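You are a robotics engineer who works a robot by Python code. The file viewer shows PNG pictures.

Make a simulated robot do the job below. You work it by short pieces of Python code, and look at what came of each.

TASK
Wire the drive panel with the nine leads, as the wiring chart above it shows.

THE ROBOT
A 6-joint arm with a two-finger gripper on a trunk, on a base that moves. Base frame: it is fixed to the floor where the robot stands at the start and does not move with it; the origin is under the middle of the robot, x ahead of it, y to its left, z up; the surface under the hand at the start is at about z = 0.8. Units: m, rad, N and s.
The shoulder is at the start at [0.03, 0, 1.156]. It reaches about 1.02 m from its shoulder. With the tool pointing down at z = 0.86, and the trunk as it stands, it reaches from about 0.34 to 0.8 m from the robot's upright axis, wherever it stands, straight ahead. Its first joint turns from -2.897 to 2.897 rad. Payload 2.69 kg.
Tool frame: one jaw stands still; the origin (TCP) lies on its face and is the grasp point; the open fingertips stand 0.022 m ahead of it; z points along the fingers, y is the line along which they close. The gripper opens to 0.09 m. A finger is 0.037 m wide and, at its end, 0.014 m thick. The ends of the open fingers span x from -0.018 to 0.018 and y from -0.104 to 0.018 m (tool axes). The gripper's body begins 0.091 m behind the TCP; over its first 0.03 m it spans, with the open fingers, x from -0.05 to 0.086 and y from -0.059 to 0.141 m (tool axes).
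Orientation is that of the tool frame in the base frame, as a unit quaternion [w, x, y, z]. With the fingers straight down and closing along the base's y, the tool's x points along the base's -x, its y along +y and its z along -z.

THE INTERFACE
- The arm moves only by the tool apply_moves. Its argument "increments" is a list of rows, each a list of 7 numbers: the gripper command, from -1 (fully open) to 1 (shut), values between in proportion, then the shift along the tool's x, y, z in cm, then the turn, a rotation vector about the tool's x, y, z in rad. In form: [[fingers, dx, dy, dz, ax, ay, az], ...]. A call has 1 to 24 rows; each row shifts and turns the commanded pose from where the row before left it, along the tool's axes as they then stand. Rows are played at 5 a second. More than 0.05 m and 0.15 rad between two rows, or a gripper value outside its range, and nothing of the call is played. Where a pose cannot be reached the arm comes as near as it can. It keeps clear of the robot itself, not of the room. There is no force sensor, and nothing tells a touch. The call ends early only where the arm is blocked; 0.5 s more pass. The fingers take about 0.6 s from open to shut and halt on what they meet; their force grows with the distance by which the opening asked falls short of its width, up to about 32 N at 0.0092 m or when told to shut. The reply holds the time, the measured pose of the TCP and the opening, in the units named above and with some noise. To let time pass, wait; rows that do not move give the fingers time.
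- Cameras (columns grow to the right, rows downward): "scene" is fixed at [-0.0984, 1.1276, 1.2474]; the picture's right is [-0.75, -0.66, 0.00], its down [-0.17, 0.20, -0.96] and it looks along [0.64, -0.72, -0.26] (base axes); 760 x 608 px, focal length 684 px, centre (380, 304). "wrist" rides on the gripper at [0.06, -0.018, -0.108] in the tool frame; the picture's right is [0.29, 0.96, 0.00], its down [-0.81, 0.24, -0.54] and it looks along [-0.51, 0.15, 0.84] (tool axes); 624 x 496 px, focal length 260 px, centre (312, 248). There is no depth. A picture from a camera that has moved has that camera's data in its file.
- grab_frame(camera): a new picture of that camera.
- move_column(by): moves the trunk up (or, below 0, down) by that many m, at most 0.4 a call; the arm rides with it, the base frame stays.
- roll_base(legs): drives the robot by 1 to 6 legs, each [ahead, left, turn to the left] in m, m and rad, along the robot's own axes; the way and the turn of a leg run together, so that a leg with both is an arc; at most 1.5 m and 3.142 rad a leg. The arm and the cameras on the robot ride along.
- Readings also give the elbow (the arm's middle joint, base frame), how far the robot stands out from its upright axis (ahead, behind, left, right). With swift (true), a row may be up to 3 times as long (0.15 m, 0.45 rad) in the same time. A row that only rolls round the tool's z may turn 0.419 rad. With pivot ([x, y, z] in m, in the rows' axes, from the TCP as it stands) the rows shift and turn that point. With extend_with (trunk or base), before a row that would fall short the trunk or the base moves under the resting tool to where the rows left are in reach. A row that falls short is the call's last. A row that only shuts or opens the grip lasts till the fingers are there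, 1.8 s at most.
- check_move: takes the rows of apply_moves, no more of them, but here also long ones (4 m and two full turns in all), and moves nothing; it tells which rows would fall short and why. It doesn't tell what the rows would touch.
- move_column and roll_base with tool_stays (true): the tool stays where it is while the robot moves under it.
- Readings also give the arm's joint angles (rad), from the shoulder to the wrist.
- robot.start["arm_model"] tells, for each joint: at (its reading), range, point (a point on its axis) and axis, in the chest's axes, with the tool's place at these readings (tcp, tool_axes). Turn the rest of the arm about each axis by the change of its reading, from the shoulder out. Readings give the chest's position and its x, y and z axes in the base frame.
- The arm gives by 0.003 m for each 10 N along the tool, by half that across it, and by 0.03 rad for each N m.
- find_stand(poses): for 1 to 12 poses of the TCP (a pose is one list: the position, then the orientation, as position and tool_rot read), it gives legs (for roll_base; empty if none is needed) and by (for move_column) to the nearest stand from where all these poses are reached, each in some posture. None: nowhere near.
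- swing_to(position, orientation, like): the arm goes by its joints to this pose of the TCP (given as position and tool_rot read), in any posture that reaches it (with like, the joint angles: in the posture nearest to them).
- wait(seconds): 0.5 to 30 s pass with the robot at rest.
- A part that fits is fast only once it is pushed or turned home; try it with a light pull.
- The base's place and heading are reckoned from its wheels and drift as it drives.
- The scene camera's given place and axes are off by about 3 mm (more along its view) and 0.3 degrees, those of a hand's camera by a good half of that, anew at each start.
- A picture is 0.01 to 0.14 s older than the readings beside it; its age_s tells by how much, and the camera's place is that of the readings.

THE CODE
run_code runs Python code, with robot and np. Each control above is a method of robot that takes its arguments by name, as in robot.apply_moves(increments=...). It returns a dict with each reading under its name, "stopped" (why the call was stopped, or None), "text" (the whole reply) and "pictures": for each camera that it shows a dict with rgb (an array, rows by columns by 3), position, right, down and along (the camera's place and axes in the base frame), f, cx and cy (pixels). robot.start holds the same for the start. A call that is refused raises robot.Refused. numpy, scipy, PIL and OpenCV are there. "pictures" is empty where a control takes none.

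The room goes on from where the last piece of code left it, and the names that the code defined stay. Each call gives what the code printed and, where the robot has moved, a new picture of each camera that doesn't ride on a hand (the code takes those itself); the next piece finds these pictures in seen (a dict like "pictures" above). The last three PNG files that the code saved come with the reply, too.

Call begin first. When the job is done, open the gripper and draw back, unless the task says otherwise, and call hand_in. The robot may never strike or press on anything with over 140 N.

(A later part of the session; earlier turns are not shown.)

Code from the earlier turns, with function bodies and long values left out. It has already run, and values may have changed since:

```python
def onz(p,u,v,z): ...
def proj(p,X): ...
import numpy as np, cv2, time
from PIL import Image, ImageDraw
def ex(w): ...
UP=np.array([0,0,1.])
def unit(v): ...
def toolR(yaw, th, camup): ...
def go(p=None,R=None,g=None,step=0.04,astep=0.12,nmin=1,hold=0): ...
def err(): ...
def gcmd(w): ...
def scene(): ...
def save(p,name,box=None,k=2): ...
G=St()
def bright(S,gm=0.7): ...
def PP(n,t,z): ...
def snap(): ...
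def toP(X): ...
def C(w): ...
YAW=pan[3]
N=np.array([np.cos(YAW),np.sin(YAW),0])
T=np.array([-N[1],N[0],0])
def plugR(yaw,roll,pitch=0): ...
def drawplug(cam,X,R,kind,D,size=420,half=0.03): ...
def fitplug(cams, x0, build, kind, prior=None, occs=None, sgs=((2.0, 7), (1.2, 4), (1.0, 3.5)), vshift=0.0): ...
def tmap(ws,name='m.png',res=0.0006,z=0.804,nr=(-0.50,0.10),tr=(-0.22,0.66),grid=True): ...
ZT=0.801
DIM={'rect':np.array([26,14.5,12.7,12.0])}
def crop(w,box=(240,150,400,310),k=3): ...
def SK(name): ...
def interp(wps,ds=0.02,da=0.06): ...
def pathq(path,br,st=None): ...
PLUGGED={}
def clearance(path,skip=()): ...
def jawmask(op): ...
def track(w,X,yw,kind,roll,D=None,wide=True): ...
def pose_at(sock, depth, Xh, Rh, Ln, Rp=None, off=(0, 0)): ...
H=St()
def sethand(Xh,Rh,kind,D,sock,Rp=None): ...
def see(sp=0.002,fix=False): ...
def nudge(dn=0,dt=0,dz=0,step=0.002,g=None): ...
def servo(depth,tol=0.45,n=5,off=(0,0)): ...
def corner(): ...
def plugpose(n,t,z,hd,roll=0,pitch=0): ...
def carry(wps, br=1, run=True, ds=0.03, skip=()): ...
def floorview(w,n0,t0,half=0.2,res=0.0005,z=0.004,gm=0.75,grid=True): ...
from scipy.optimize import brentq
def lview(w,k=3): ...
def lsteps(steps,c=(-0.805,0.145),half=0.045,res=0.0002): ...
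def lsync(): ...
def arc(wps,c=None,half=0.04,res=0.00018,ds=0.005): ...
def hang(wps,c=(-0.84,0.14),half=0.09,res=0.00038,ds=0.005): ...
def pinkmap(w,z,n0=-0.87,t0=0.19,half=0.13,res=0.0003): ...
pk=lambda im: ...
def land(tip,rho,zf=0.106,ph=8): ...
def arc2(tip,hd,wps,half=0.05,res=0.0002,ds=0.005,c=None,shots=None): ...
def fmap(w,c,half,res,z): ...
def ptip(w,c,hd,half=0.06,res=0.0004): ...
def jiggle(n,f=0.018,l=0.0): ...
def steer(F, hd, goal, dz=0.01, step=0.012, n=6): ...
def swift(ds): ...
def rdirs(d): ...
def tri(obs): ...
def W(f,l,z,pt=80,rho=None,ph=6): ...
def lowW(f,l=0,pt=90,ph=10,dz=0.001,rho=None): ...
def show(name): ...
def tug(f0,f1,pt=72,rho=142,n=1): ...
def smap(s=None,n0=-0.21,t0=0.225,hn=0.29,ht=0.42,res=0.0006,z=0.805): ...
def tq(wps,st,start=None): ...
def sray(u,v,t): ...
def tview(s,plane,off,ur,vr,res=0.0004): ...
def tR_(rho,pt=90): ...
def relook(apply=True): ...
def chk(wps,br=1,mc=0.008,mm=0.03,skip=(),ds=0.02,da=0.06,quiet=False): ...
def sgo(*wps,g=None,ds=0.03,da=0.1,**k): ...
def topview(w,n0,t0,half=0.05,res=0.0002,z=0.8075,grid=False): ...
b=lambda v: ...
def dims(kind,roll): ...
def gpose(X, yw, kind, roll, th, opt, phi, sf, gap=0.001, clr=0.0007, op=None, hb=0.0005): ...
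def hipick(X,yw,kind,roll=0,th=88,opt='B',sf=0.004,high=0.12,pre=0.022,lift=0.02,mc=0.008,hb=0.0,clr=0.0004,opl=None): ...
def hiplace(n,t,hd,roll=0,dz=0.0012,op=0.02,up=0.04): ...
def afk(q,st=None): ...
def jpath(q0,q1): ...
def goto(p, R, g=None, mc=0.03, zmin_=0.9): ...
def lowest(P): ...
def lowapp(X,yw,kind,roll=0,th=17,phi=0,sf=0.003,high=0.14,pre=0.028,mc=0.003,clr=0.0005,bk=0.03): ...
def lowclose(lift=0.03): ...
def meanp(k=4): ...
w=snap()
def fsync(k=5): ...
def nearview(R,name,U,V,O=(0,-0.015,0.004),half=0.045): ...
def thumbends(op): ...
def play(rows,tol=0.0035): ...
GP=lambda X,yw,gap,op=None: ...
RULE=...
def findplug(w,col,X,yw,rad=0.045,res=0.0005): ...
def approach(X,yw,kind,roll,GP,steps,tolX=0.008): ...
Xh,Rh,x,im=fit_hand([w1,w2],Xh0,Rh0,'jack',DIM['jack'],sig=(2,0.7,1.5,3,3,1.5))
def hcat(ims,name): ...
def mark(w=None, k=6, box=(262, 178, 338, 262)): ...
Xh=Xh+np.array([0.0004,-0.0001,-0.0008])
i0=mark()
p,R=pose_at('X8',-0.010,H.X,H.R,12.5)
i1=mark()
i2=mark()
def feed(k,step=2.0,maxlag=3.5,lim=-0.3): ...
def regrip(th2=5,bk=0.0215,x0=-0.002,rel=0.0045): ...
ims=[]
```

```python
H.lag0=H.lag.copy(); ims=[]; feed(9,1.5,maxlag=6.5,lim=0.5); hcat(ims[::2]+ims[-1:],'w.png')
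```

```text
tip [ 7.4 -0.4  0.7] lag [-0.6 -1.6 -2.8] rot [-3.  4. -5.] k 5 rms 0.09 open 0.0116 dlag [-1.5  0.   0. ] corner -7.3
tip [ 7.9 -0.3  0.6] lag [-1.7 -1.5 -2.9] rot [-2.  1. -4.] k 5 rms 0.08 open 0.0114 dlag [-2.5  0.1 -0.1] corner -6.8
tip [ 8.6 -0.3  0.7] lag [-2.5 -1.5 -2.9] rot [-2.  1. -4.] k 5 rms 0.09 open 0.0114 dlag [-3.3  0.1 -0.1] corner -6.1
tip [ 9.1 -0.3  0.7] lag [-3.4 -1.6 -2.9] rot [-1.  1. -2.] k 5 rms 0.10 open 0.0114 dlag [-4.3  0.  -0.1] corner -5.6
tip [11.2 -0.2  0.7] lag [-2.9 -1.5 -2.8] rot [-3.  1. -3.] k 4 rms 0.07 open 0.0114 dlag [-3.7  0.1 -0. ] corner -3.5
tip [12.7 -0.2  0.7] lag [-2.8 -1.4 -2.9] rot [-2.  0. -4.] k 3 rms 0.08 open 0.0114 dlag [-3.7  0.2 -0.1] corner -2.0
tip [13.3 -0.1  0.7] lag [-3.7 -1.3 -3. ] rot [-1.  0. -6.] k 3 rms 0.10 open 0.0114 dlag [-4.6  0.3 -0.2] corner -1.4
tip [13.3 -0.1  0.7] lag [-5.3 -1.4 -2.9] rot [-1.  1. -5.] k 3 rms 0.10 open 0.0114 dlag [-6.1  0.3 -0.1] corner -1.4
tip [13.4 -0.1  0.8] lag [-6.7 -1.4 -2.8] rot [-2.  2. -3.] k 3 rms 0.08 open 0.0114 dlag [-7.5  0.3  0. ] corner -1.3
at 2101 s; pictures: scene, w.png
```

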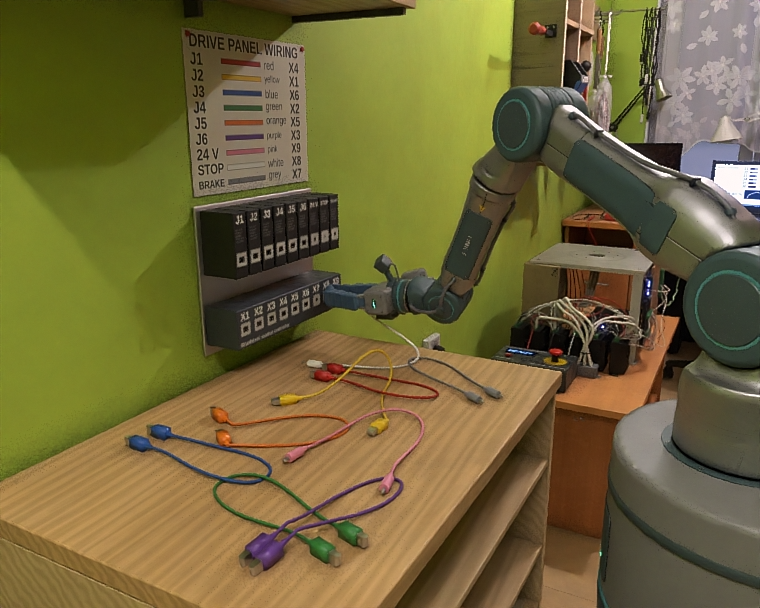

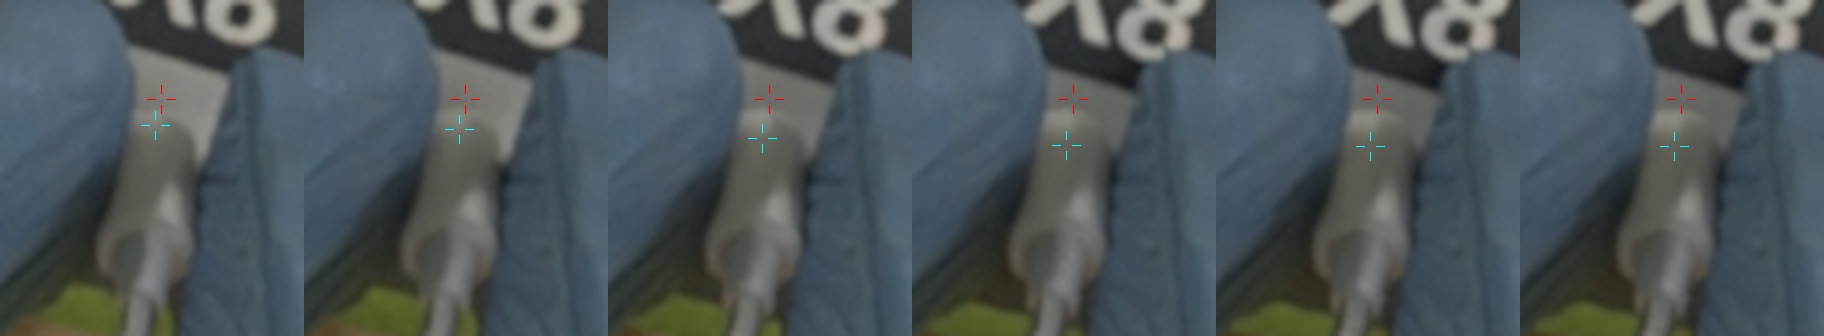

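```python
def pulltest(mm=1.6):
    d0=H.e[0]; dl=(H.lag-H.lag0)[0]; nudge(dl); s1=see(); d1=H.e[0]; nudge(-mm); s2=see(); print('home %.1f, unloaded %.1f, pulled %.1f'%(d0,d1,H.e[0]),'dlag',(H.lag-H.lag0).round(1)); d2=H.e[0]
    nudge(mm+3); see(); print('again home %.1f'%H.e[0]); nudge(-3); return d0-d2
def release(rel=0.0045,bk=0.05,up=0.0):
    y=G.cR[:,1].copy(); go(g=gcmd(H.Wd+rel),hold=3); go(G.cp+y*0.0015); go(G.cp-N*0.026,step=0.008); H.wend=snap(); go(G.cp-N*(bk-0.026)+UP*up,step=0.012); G.push=False
    if H.sock not in PLUGGED: PLUGGED.append(H.sock)
pulltest(); release(bk=0.06,up=0.02); w=snap(); hcat([crop(bright(H.wend),(230,130,380,280),4),crop(bright(w),(230,130,380,280),4)],'w.png'); save(scene(),'s.png',(280,250,440,400),6); print(PLUGGED)
```

```text
home 13.4, unloaded 13.4, pulled 13.5 dlag [ 1.6  0.5 -0.2]
again home 13.6
Traceback (most recent call last):
  File "code246", line 7, in <module>
    pulltest(); release(bk=0.06,up=0.02); w=snap(); hcat([crop(bright(H.wend),(230,130,380,280),4),crop(bright(w),(230,130,380,280),4)],'w.png'); save(scene(),'s.png',(280,250,440,400),6); print(PLUGGED)
                ~~~~~~~^^^^^^^^^^^^^^^^^
  File "code246", line 6, in release
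    if H.sock not in PLUGGED: PLUGGED.append(H.sock)
                              ^^^^^^^^^^^^^^
AttributeError: 'dict' object has no attribute 'append'
at 2108 s; pictures: scene
```

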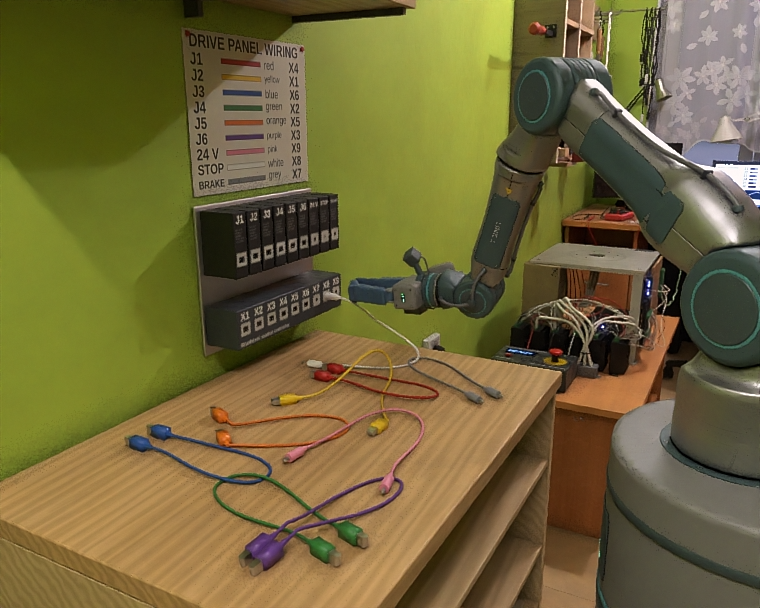

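```python
def release(rel=0.0045,bk=0.06,up=0.02):
    y=G.cR[:,1].copy(); go(g=gcmd(H.Wd+rel),hold=3); go(G.cp+y*0.0015); go(G.cp-N*0.026,step=0.008); H.wend=snap(); go(G.cp-N*(bk-0.026)+UP*up,step=0.012); G.push=False
    PLUGGED[H.sock]=H.col
PLUGGED['X8']='white'; w=snap(); hcat([crop(bright(H.wend),(230,130,380,280),4),crop(bright(w),(230,130,380,280),4)],'w.png')
go(G.cp+UP*0.08-N*0.04); fsync()
def surv(pts,name='m.png',nr=(-0.50,0.08),tr=(-0.2,0.3),res=0.0005,th=78):
    ws=[]
    for p_ in pts: goto(PP(*p_),toolR(YAW,np.radians(th),False),g=-1); ws.append(snap())
    tmap(ws,name,res,nr=nr,tr=tr); return ws
ws=surv([(-0.13,-0.05,1.0),(-0.13,0.08,1.0),(-0.28,0.08,1.0),(-0.28,-0.05,1.0)])
```

```text
resync [ 0.8  0.1 -3.9] [-6.9 -0.9  1.6]
at 2121 s; pictures: scene, w.png, m.png
```

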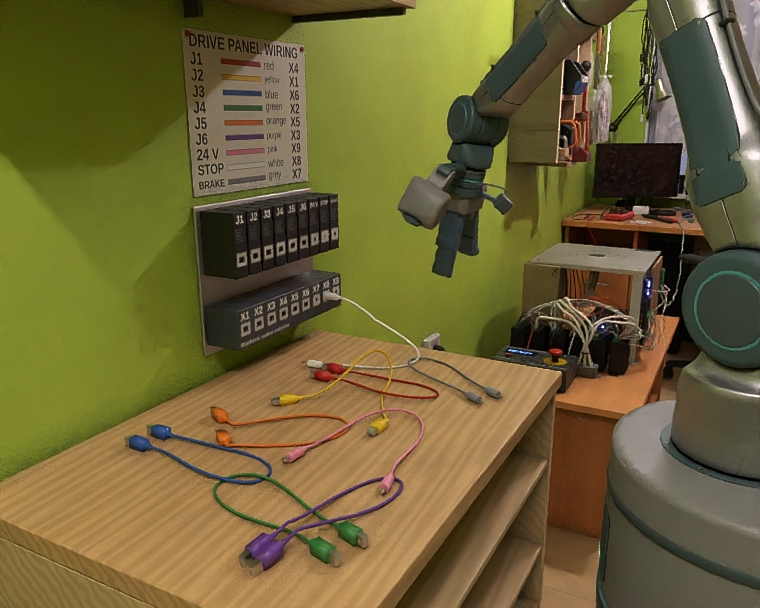

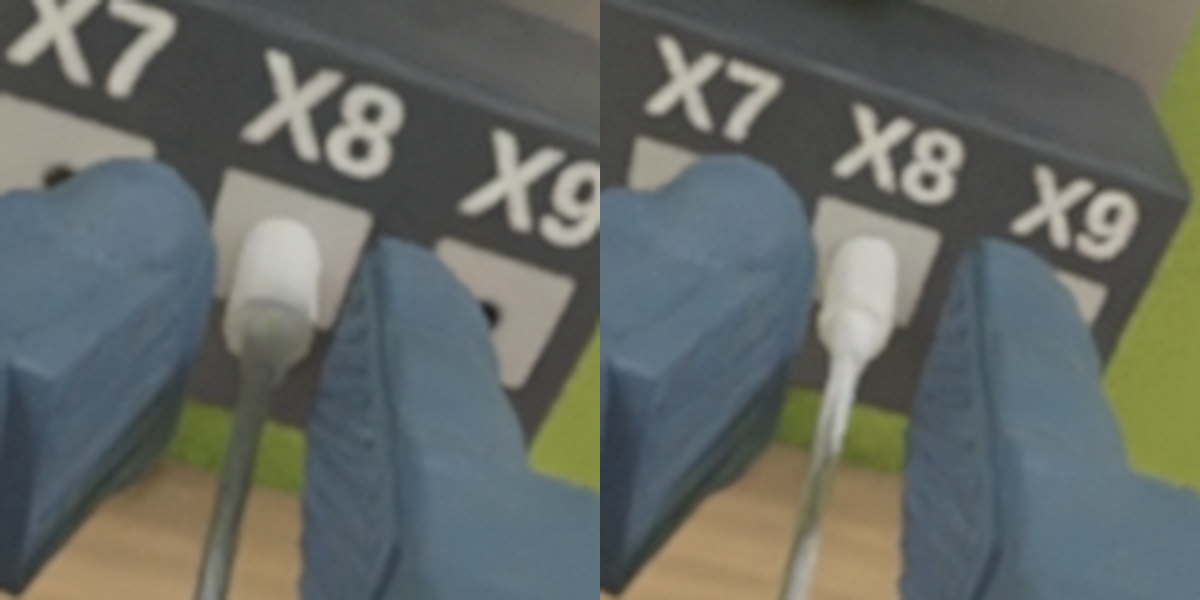

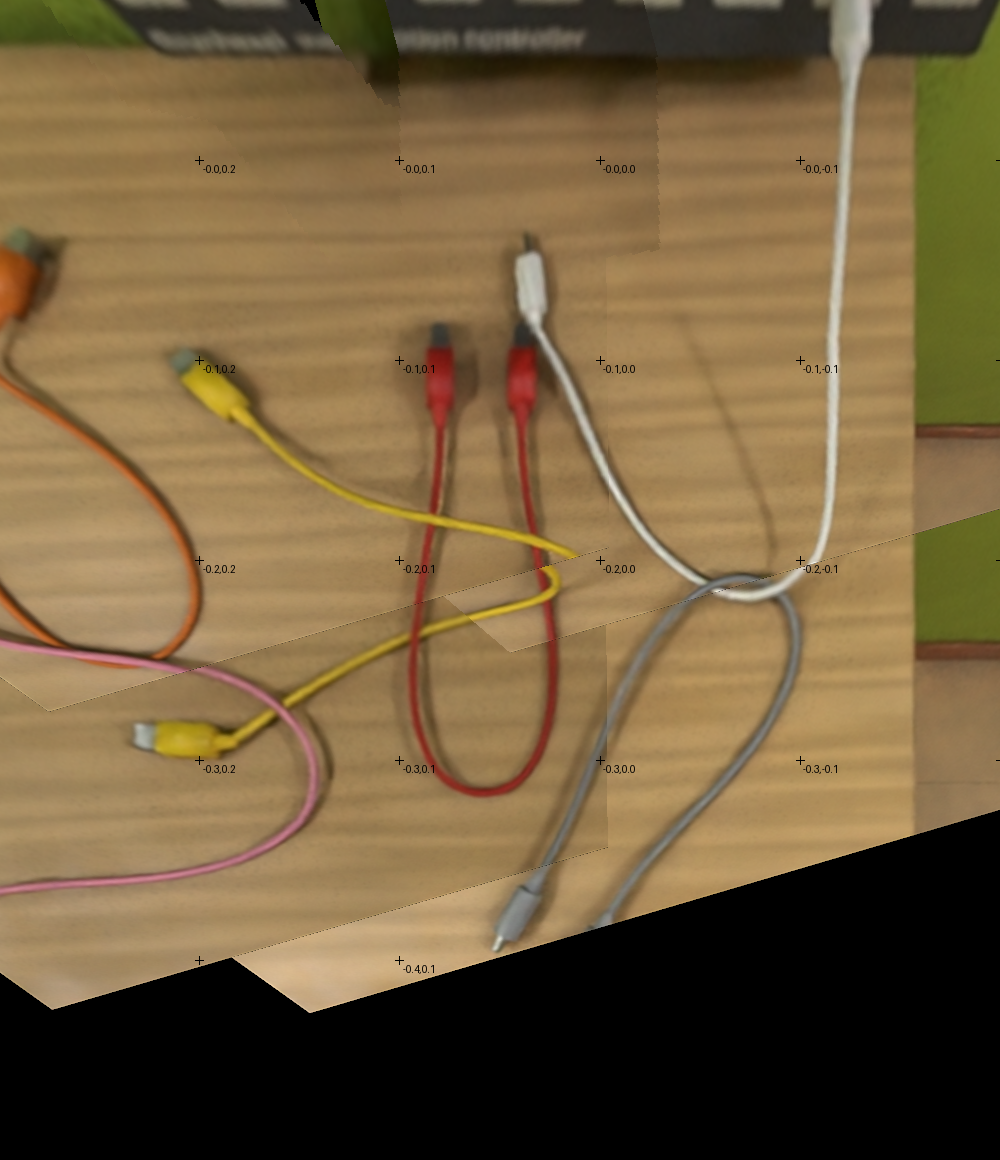

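```python
def gpose(X,yw,kind,roll,th,opt,phi,sf,gap=0.001,clr=0.0,op=None,hb=-0.001):
    # tool pose at a plug on the table; phi None: as large as the thumb (at opening op) allows
    Wd,Hh=dims(kind,roll); a=np.array([np.cos(yw),np.sin(yw),0]); R0=toolR(yw,np.radians(th),opt=='A'); side=R0[:,1].copy(); sg=np.sign(np.cross(a,side)@UP)
    cs0=np.array([[-0.018,0,0.022],[0.018,0,0.022]]); cl0=np.array([[-0.0147,0,0.0212],[0.0147,0,0.0212]]); op=Wd if op is None else op
    def low(ph):
        R=ex(a*ph*sg)@R0; return (cl0@R.T)[:,2].min(),(thumbends(op)@R.T)[:,2].min()-0.0093
    ph=brentq(lambda ph:low(ph)[1]-hb-low(ph)[0]+clr,-0.5,0.9) if phi is None else np.radians(phi)
    R=ex(a*ph*sg)@R0; cs=cs0@R.T; lf_,lt_=low(ph); z=ZT+clr-lf_
    edge=np.r_[X[:2],ZT+Hh]+side*Wd/2 if kind=='rect' else np.r_[X[:2],ZT+Wd/2]+R[:,1]*Wd/2
    p=np.linalg.solve(np.array([a,UP,R[:,1]]),np.array([X@a+sf-(cs@a).max(),z,edge@R[:,1]+gap])); return p,R,np.degrees(ph)
def lagnow(k=2):
    p,o=meanp(k); return p-G.cp
def hipick(X,yw,kind,roll=0,th=86,opt='B',sf=0.004,high=0.12,pre=0.022,lift=0.012,mc=0.008,hb=-0.0005,clr=0.0,opl=None):
    Wd,Hh=dims(kind,roll); GP=lambda X,yw,gap,op:gpose(X,yw,kind,roll,th,opt,None,sf,gap,clr,min(op,Wd+0.005),hb)
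    pg,Rg,ph=GP(X,yw,0.003,pre); path=interp([(pg+UP*max(high,0.05),Rg),(pg,Rg),GP(X,yw,0.001,0.009)[:2]]); cl=clearance(path,('finger','thumb')); m=pathq(path,1)[0]; print('phi %.1f margin %.2f'%(ph,m),cl)
    if cl[0]<mc or m<0.02: raise RuntimeError('not safe')
    if high: goto(pg+UP*high,Rg,g=gcmd(pre+0.008))
    X,yw,ims=approach(X,yw,kind,roll,GP,((0.05,pre+0.008,0.006),(0.022,pre,0.003)))
    pg,Rg,ph=GP(X,yw,0.0015,Wd+0.005); go(pg+UP*0.016,Rg,g=gcmd(Wd+0.006),step=0.008); lg=lagnow(); go(pg+UP*0.004-lg,step=0.006); go(pg-lg,g=gcmd(Wd+0.005),step=0.003); w0=snap(); ops=[]; e=(G.p-pg)*1000
    opl=(Wd-0.0035 if kind!='rect' else Wd-0.001) if opl is None else opl
    for op in ((Wd+0.005+opl)/2,opl):
        pg,Rg,ph=GP(X,yw,0.0003,op); go(g=gcmd(op),hold=1); go(pg-lg,Rg,astep=0.03,nmin=2); ops.append(G.open)
    go(g=1,hold=3); ops.append(G.open); wg=snap(); e2=(G.p-pg)*1000
    tp,tR=G.cp.copy(),G.cR.copy(); H.X=tR.T@(X-tp); H.R=tR.T@plugR(yw,roll); H.kind=kind; H.D=DIM[kind]; H.z0=X[2]; H.roll=roll
    if lift: go(G.cp+UP*lift,step=0.007)
    w1=snap(); ops.append(G.open); print('at',e.round(1),e2.round(1),'phi %.1f'%ph,'openings',ops)
    hcat(ims,'f.png'); hcat([crop(bright(w_),(225,150,355,300),3.5) for w_ in (w0,wg,w1)],'w.png')
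    if G.open<0.004: raise RuntimeError('empty')
def hiplace(n,t,hd,roll=None,dz=0.0012,op=0.02,up=0.05,via=()):
    roll=np.degrees(H.roll) if roll is None else roll
    carry([tuple(v)+(roll,) for v in via]+[(n,t,H.z0+0.012,hd,roll)],skip=('finger','thumb'),ds=0.02)
    p,R=plugpose(n,t,H.z0+dz,hd,roll); go(p,R,step=0.004)
    go(g=gcmd(G.open+0.005),hold=3)
    go(G.cp+UP*0.004,g=gcmd(op-0.003),hold=1); go(G.cp+UP*0.008+G.cR[:,1]*0.002,g=gcmd(op),hold=1); go(G.cp+UP*up-G.cR[:,1]*0.004,g=gcmd(op+0.03),step=0.015,hold=2)
    w=snap(); X,yw=findplug(w,H.col,PP(n,t,H.z0),YAW+np.radians(hd)); X,yw,im,rms=track(w,X,yw,H.kind,np.radians(roll)); print('placed',toP(X),round(np.degrees(yw-YAW),1),round(rms,2))
    hcat([crop(bright(w),(120,50,500,400),1.6),im],'s.png'); return X,yw
H.col='white'; hipick(PP(-0.047,0.0345,0.8075),YAW+np.radians(4),'jack',th=82,sf=0.008)
```

```text
phi 14.4 margin 0.84 (0.0205, 'wrist/panel')
0.05 [-0.0523  0.0359  0.8075] 5.1 0.12 meas-cmd mm [-2.1 -1.1 -0.1] mrad [-0.8 -0.3 -1.5]
0.022 [-0.0768  0.0344  0.8075] -4.4 0.35 meas-cmd mm [-1.9 -1.9  1.5] mrad [-2.3  3.  -2.7]
Traceback (most recent call last):
  File "code248", line 37, in <module>
    H.col='white'; hipick(PP(-0.047,0.0345,0.8075),YAW+np.radians(4),'jack',th=82,sf=0.008)
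                   ~~~~~~^^^^^^^^^^^^^^^^^^^^^^^^^^^^^^^^^^^^^^^^^^^^^^^^^^^^^^^^^^^^^^^^^^
  File "code248", line 18, in hipick
    X,yw,ims=approach(X,yw,kind,roll,GP,((0.05,pre+0.008,0.006),(0.022,pre,0.003)))
             ~~~~~~~~^^^^^^^^^^^^^^^^^^^^^^^^^^^^^^^^^^^^^^^^^^^^^^^^^^^^^^^^^^^^^^
  File "code239", line 24, in approach
    hcat(ims,'f.png'); save(w_,'w.png',(100,50,520,400),2); raise RuntimeError('plug moved or lost')
                                                            ^^^^^^^^^^^^^^^^^^^^^^^^^^^^^^^^^^^^^^^^
RuntimeError: plug moved or lost
at 2125 s; pictures: scene, f.png, w.png
```

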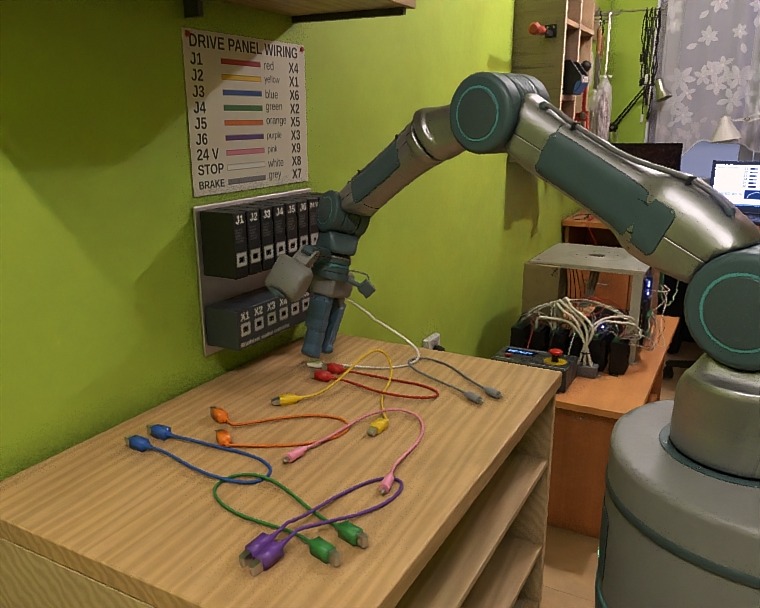

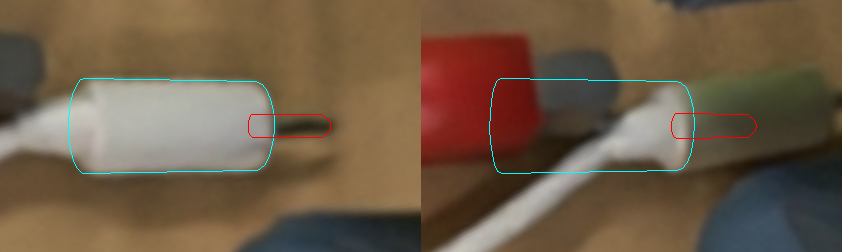

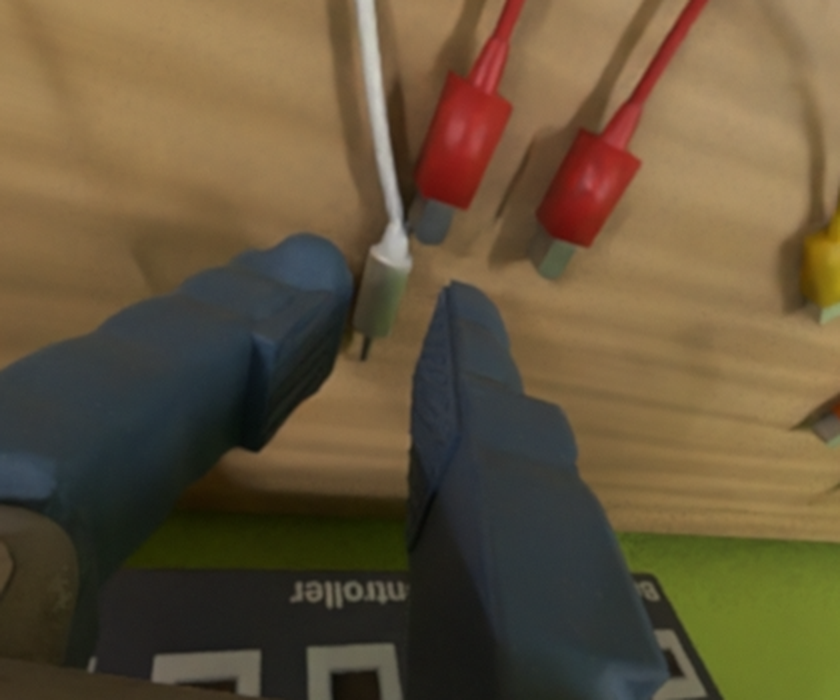

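```python
def othermask(w,col):
    im=w['rgb'].astype(float)+3; s=im.sum(-1); r_,g_,b_=[im[...,i]/s for i in range(3)]; m=np.zeros(s.shape,bool)
    near={'red':('orange','pink'),'orange':('red','yellow'),'yellow':('orange',),'pink':('red','purple'),'purple':('pink','blue'),'blue':('purple',),'white':('yellow','green'),'grey':('yellow','green')}.get(col,())
    for k in ('red','orange','pink','purple','blue','green','yellow'):
        if k!=col and k not in near: m|=RULE[k](r_,g_,b_)&(s>70)
    return cv2.dilate(cv2.morphologyEx(m.astype(np.uint8),cv2.MORPH_OPEN,np.ones((2,2),np.uint8)),np.ones((3,3),np.uint8))>0
def track(w,X,yw,kind,roll,D=None,wide=True):
    D=DIM[kind] if D is None else D; c=C(w); h=(D[1] if (kind!='rect' or abs(np.sin(roll))>0.7) else D[2])/2000
    b=lambda v:(np.r_[v[:2]/1000,ZT+h],plugR(v[2]/100,roll),D); x0=np.r_[X[:2]*1000,yw*100]; sg=np.array([4,4,15.]) if wide else np.array([1.5,1.5,4.])
    xx,cs,rms,_=fitplug([c],x0,b,kind,prior=lambda v:np.repeat((v-x0)/sg,9)*0.5,occs=[jawmask(w['open'])|othermask(w,H.col)],sgs=((2.5,7),(1.6,5),(1.0,3.5)) if wide else ((1.6,5),(1.0,3.5)))
    X_,R,_=b(xx); return X_,xx[2]/100,drawplug(c,X_,R,kind,D),rms
def approach(X,yw,kind,roll,GP,steps,tolX=0.008):
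    ims=[];Xs=[];ys=[]
    for i,(dz,op,gap) in enumerate(steps):
        pg,Rg,_=GP(X,yw,gap,op); go(pg+UP*dz,Rg,g=gcmd(op),step=0.025 if dz>0.03 else 0.01,hold=1); w_=snap()
        if i==0: X,yw=findplug(w_,H.col,X,yw)
        Xn,ywn,im,rms=track(w_,X,yw,kind,roll,wide=i==0); ims.append(im); print(dz,toP(Xn),round(np.degrees(ywn-YAW),1),round(rms,2))
        if np.linalg.norm(Xn-X)>(tolX if i==0 else 0.005) or abs(ywn-yw)>(0.4 if i==0 else 0.15):
            hcat(ims,'f.png'); save(w_,'w.png',(100,50,520,400),2); raise RuntimeError('plug moved or lost')
        X,yw=Xn,ywn; Xs.append(X); ys.append(yw)
    if len(Xs)>1 and np.linalg.norm(Xs[-1]-Xs[-2])<0.003: X=(Xs[-1]+Xs[-2])/2; yw=(ys[-1]+ys[-2])/2
    return X,yw,ims
hipick(PP(-0.0523,0.0359,0.8075),YAW+np.radians(5),'jack',th=82,sf=0.010,high=0)
```

```text
phi 14.4 margin 0.87 (0.022, 'wrist/panel')
0.05 [-0.0537  0.0352  0.8075] 5.0 0.12
0.022 [-0.0537  0.0346  0.8075] 3.7 0.3
at [-0.1  1.2 -1.5] [ 1.4  1.4 -0.4] phi 24.6 openings [0.0134, 0.0096, 0.0086, 0.0]
Traceback (most recent call last):
  File "code249", line 23, in <module>
    hipick(PP(-0.0523,0.0359,0.8075),YAW+np.radians(5),'jack',th=82,sf=0.010,high=0)
    ~~~~~~^^^^^^^^^^^^^^^^^^^^^^^^^^^^^^^^^^^^^^^^^^^^^^^^^^^^^^^^^^^^^^^^^^^^^^^^^^
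  File "code248", line 28, in hipick
    if G.open<0.004: raise RuntimeError('empty')
                     ^^^^^^^^^^^^^^^^^^^^^^^^^^^
RuntimeError: empty
at 2136 s; pictures: scene, f.png, w.png
```

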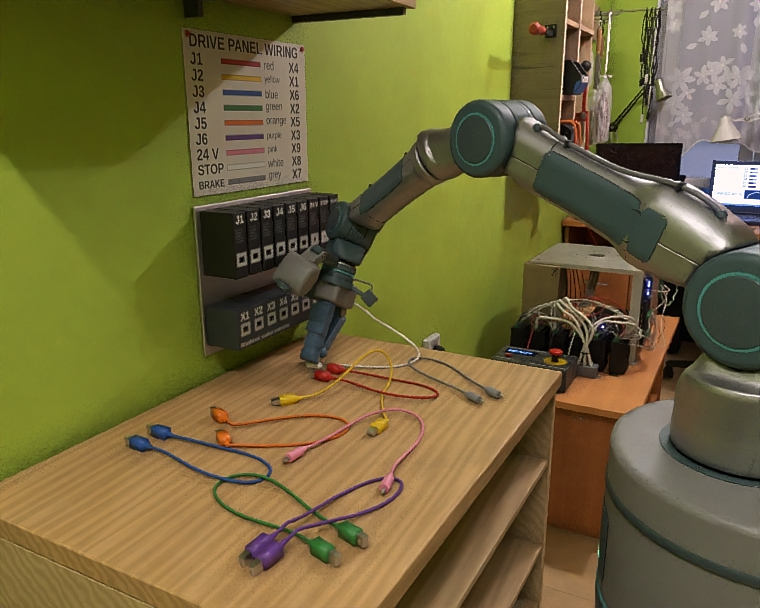

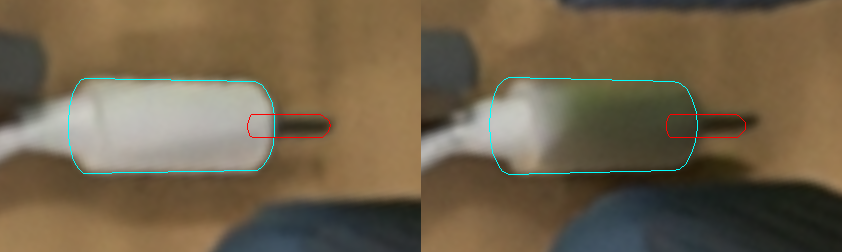

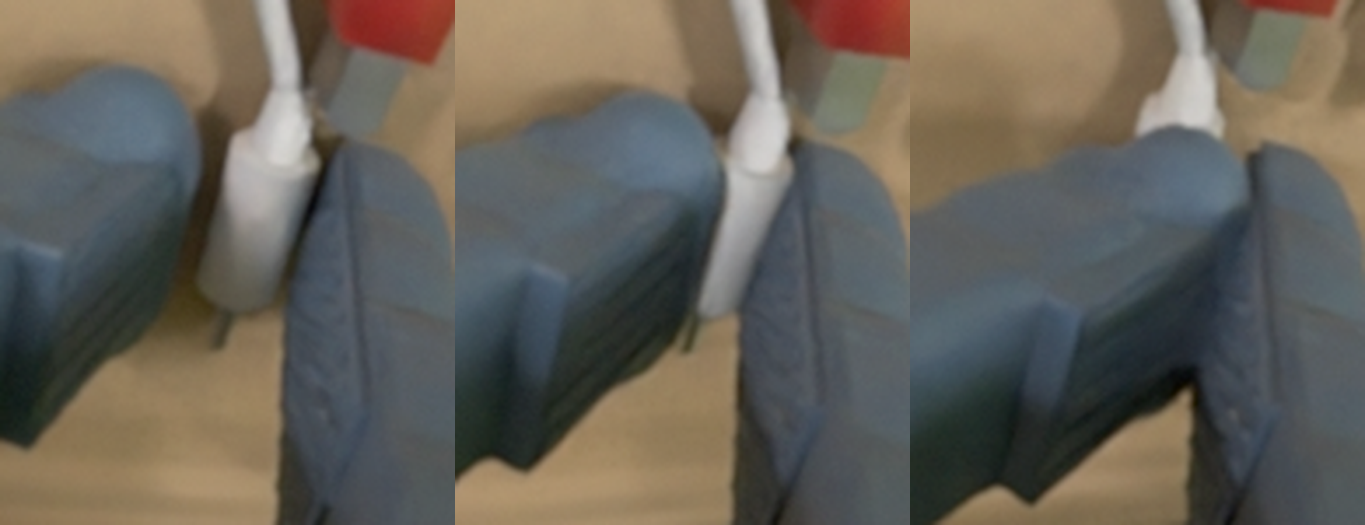

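```python
def hicage(X,yw,kind,roll=0,th=86,opt='B',sf=0.005,high=0.12,pre=0.022,mc=0.008,hb=0.0,clr=0.0004,sq=0.008):
    Wd,Hh=dims(kind,roll); GP=lambda X,yw,gap,op:gpose(X,yw,kind,roll,th,opt,None,sf,gap,clr,min(op,Wd+0.005),hb)
    pg,Rg,ph=GP(X,yw,0.003,pre); path=interp([(pg+UP*max(high,0.05),Rg),(pg,Rg),GP(X,yw,0.001,0.009)[:2]]); cl=clearance(path,('finger','thumb')); m=pathq(path,1)[0]; print('phi %.1f margin %.2f'%(ph,m),cl)
    if cl[0]<mc or m<0.02: raise RuntimeError('not safe')
    if high: goto(pg+UP*high,Rg,g=gcmd(pre+0.008))
    X,yw,ims=approach(X,yw,kind,roll,GP,((0.05,pre+0.008,0.006),(0.022,pre,0.003)))
    pg,Rg,ph=GP(X,yw,0.0015,Wd+0.005); go(pg+UP*0.016,Rg,g=gcmd(Wd+0.006),step=0.008); lg=lagnow(); go(pg+UP*0.004-lg,step=0.006); go(pg-lg,g=gcmd(Wd+0.005),step=0.003); w0=snap(); ops=[]
    for op in (0.013,sq):
        pg,Rg,ph=GP(X,yw,0.0003,max(op,0.0095)); go(g=gcmd(op),hold=1); go(pg-lg,Rg,astep=0.03,nmin=2); ops.append(G.open)
    wg=snap(); tp,tR=G.cp.copy(),G.cR.copy(); H.X=tR.T@(X-tp); H.R=tR.T@plugR(yw,roll); H.kind=kind; H.D=DIM[kind]; H.z0=X[2]; H.roll=roll; print('phi %.1f'%ph,ops,((G.p-pg)*1000).round(1))
    hcat(ims,'f.png'); H.ims=[crop(bright(w_),(225,150,355,300),3.5) for w_ in (w0,wg)]; hcat(H.ims,'w.png')
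def hislide(wps,op=0.02,up=0.05):
    carry([(n,t,H.z0,hd,np.degrees(H.roll)) for n,t,hd in wps],skip=('finger','thumb'),ds=0.008); print(G.open,err()); H.ims.append(crop(bright(snap()),(225,150,355,300),3.5)); hcat(H.ims,'w.png'); n,t,hd=wps[-1]
    go(G.cp+UP*0.001,g=gcmd(0.012),hold=2); go(G.cp+UP*0.004,g=gcmd(op-0.003),hold=1); go(G.cp+UP*0.008+G.cR[:,1]*0.002,g=gcmd(op),hold=1); go(G.cp+UP*up-G.cR[:,1]*0.004,g=gcmd(op+0.03),step=0.015,hold=2)
    w=snap(); X,yw=findplug(w,H.col,PP(n,t,H.z0),YAW+np.radians(hd)); X,yw,im,rms=track(w,X,yw,H.kind,H.roll); print('placed',toP(X),round(np.degrees(yw-YAW),1),round(rms,2))
    hcat([crop(bright(w),(120,50,500,400),1.6),im],'s.png'); return X,yw
go(G.cp+UP*0.035,g=gcmd(0.03),step=0.012)
hicage(PP(-0.0537,0.035,0.8075),YAW+np.radians(4),'jack',th=82,sf=0.008,high=0)
XW,yW=hislide([(-0.052,0.02,4),(-0.056,-0.03,5)])
```

```text
phi 14.3 margin 0.85 (0.0272, 'wrist/panel')
0.05 [-0.0537  0.0398  0.8075] 7.0 0.13
0.022 [-0.055   0.0381  0.8075] 7.3 0.3
phi 24.4 [0.0121, 0.0085] [-1.1  0.1  0.5]
margin 0.50 (0.0058, 'body/X8')
0.0079 meas-cmd mm [-0.6 -1.5  1.9] mrad [-6.8 -0.7  3.1]
  no blob
placed [-0.0556 -0.0307  0.8075] 5.6 0.05
at 2153 s; pictures: scene, f.png, w.png, s.png
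```

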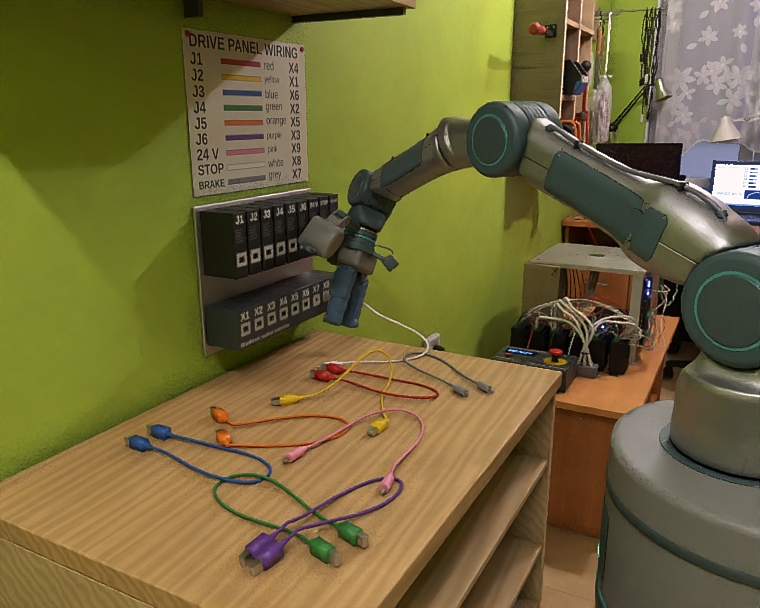

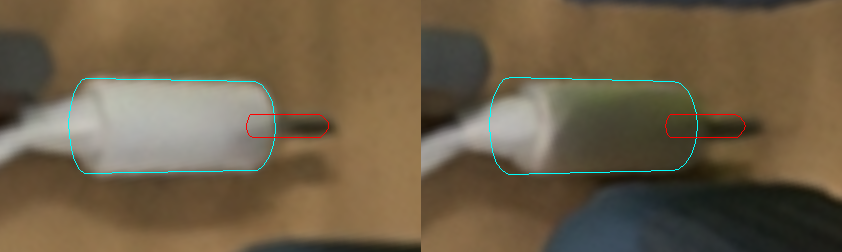

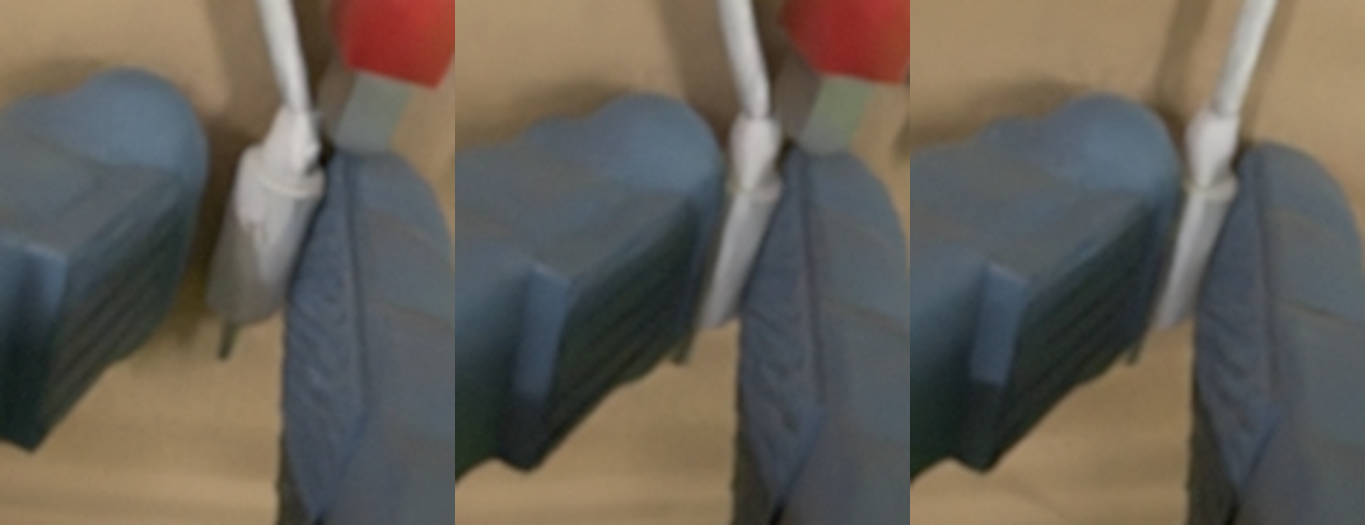

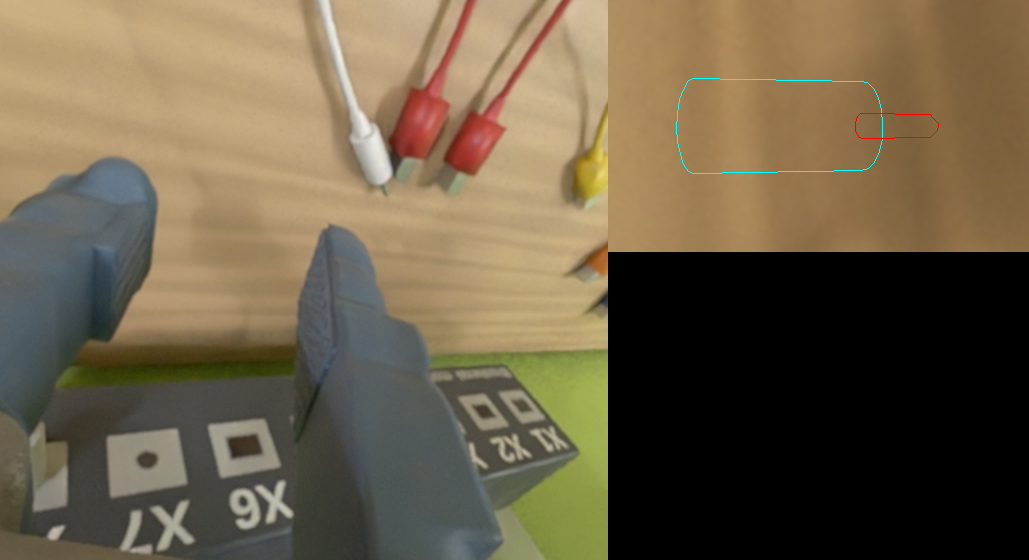

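```python
goto(PP(-0.10,0.0,0.93),toolR(YAW+np.radians(10),np.radians(85),False),g=-1); w=snap()
XW,yW=findplug(w,'white',PP(-0.08,0.025,0.8075),YAW+0.5); XW,yW,im,rms=track(w,XW,yW,'jack',0); print(toP(XW),np.degrees(yW-YAW),rms)
def tv(w,n0,t0,half=0.1,res=0.00025,z=0.806,g=0.02):
    I=floorview(w,n0,t0,half,res,z,0.85,False); d=ImageDraw.Draw(I)
    for n in np.arange(np.ceil((n0-half)/g)*g,n0+half,g):
        d.text((2,(n0+half-n)/res-5),'%.2f'%n,fill='black')
        for t in np.arange(np.ceil((t0-half)/g)*g,t0+half,g):
            u=(t0+half-t)/res;v=(n0+half-n)/res; d.line([u-2,v,u+2,v],fill='black'); d.line([u,v-2,u,v+2],fill='black')
    for t in np.arange(np.ceil((t0-half)/g)*g,t0+half,g): d.text(((t0+half-t)/res-12,2),'%.2f'%t,fill='black')
    return I
tv(w,-0.11,0.0,0.11).save('m.png'); save(scene(),'s.png',(280,260,520,420),5)
```

```text
[-0.0828  0.0312  0.8075] 52.309347414922065 0.15791943625570876
at 2154 s; pictures: scene, m.png, s.png
```

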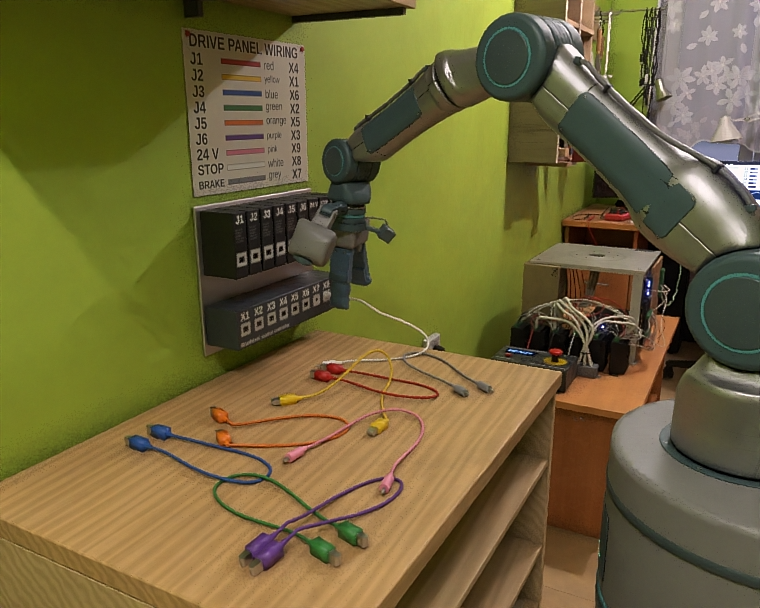

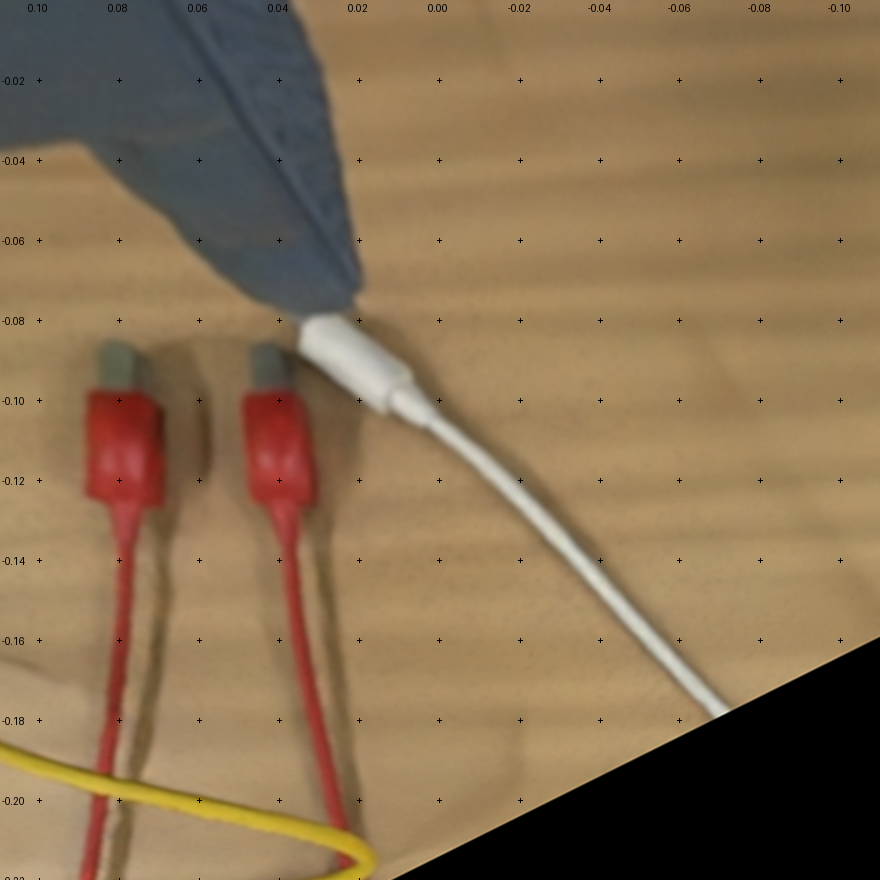

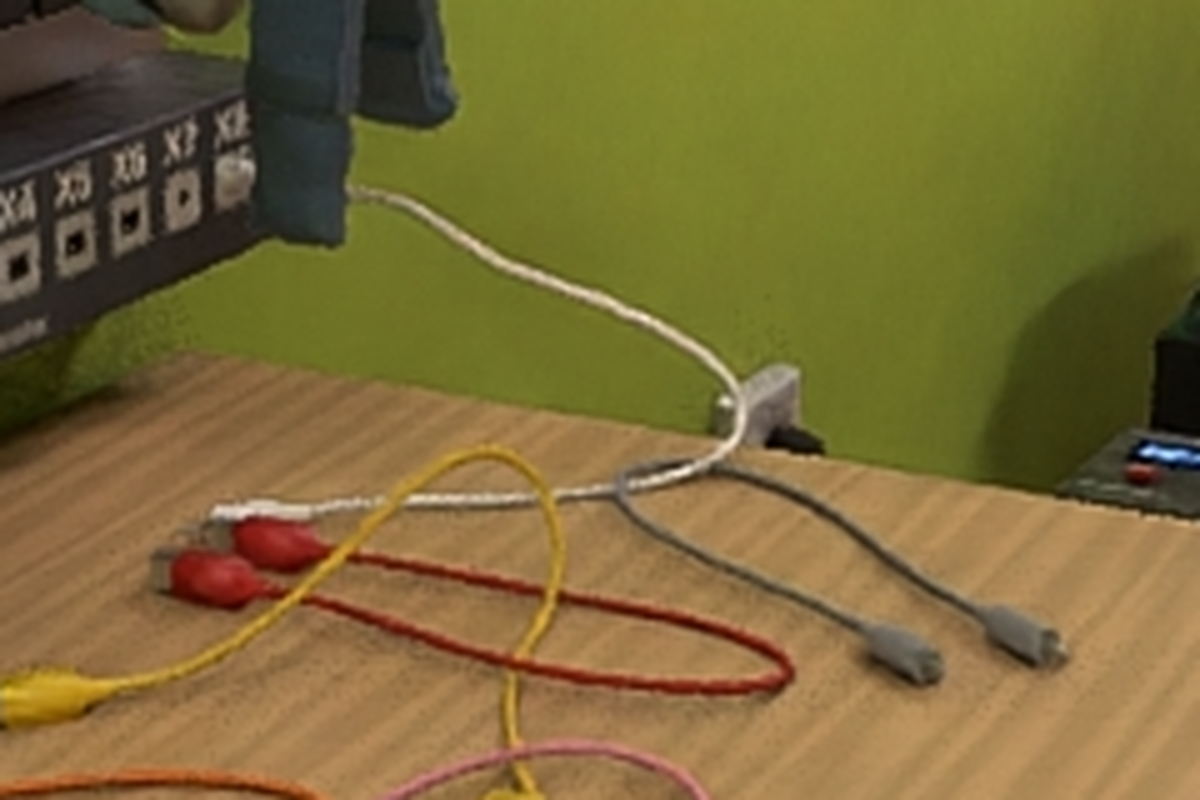

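```python
def fpose(n,t,hd,sf,th=80,phi=6,gap=0.001,clr=0.0012): return gpose(PP(n,t,0.8075),YAW+np.radians(hd),'jack',0,th,'B',phi,sf,gap,clr)[:2]
p,R=fpose(-0.0828,0.0312,52,-0.019,gap=0.0015); print(clearance([(p,R),(p+UP*0.06,R)],('finger','thumb')))
goto(p+UP*0.06,R,g=gcmd(0.028)); go(p+UP*0.022,step=0.012); lg=lagnow(); w=snap(); X_,y_,im,rms=track(w,XW,yW,'jack',0,wide=False); print(toP(X_),np.degrees(y_-YAW),lg*1000)
n_,t_,_=toP((X_+XW)/2); p,R=fpose(n_,t_,52,-0.019,gap=0.0015); go(p-lg+UP*0.006,R,step=0.006); go(p-lg,step=0.003); print((G.p-p)*1000); ims=[crop(bright(snap()),(200,110,400,310),2.4)]
for n_,t_,hd_ in [(-0.071,0.016,42),(-0.063,-0.002,30),(-0.062,-0.02,18)]:
    p,R=fpose(n_,t_,hd_,-0.014); sgo((p-lg,R),ds=0.006,da=0.04,skip=('finger','thumb')); w=snap(); ims.append(crop(bright(w),(200,110,400,310),2.4))
hcat(ims,'w.png'); X_,y_=findplug(w,'white',PP(n_,t_,0.8075),YAW+np.radians(hd_)); X_,y_,im,rms=track(w,X_,y_,'jack',0); print(toP(X_),np.degrees(y_-YAW),rms); im.save('f.png')
```

```text
(0.0491, 'body/panel')
[-0.0809  0.0313  0.8075] 52.687228264709304 [-0.3007 -2.2532  0.8978]
[-0.7668  1.4921  0.7978]
  no blob
[-0.0661 -0.0079  0.8075] 36.656358637818336 0.3333713109560619
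at 2165 s; pictures: scene, w.png, f.png
```

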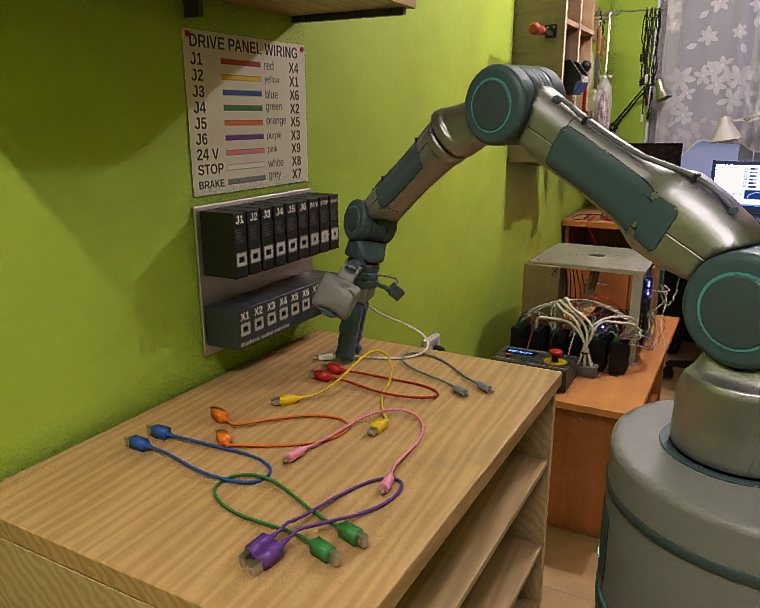

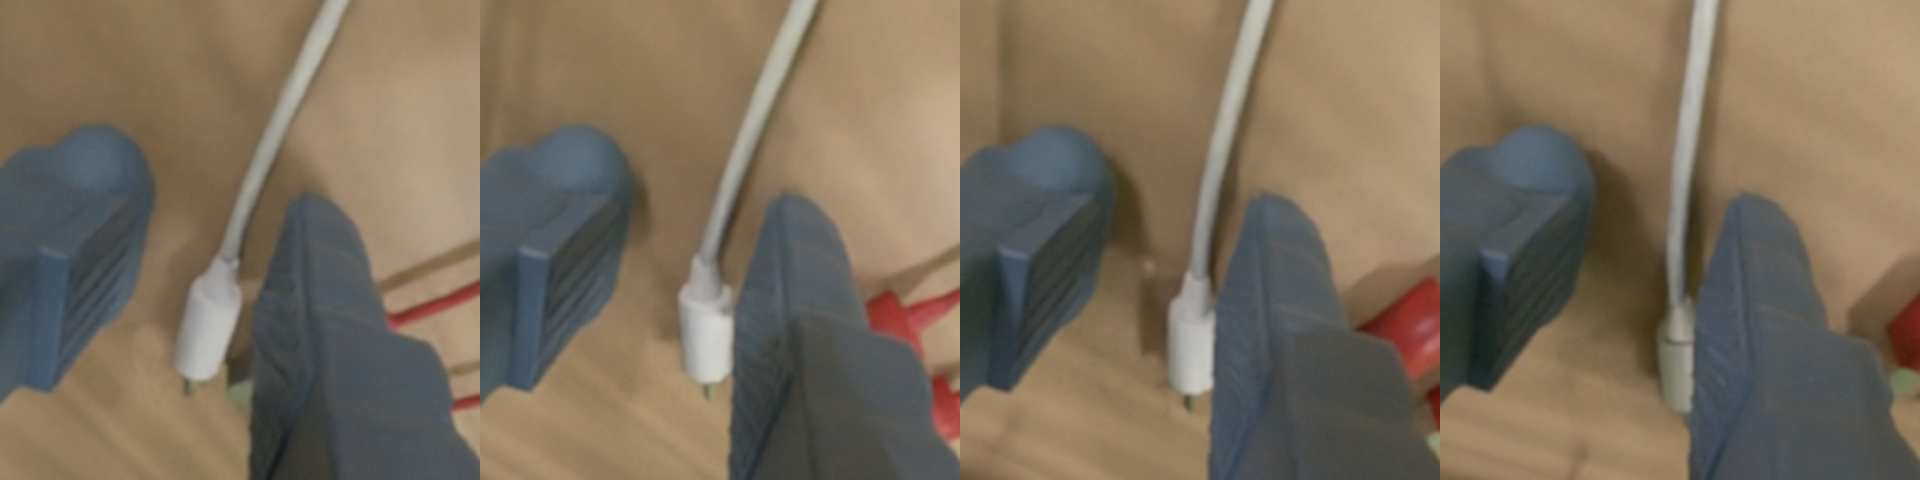

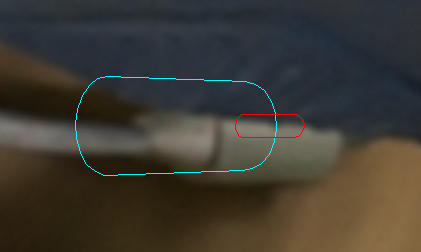

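```python
rear=onz(C(w),301.0,255,0.8075); front=onz(C(w),301.5,279,0.8075); print(toP(rear),toP(front)); d_=unit(front-rear); y_=np.arctan2(d_[1],d_[0]); X_=rear+d_*0.026
X_,y_,im,rms=track(w,X_,y_,'jack',0,wide=False); print(toP(X_),np.degrees(y_-YAW),rms); print('finger tip',toP(G.p+G.R@np.array([0.016,0,0.021])),toP(G.p+G.R@np.array([-0.016,0,0.021])))
hcat([tv(w,-0.07,0.0,0.06,0.0002),im],'f.png')
```

```text
[-0.0681 -0.0116  0.8075] [-0.0486  0.0014  0.8075]
[-0.0521  0.0015  0.8075] 34.51861714765111 0.23155932953237643
finger tip [-0.1099 -0.0247  0.8036] [-0.0798 -0.0155  0.8092]
at 2165 s; pictures: f.png
```

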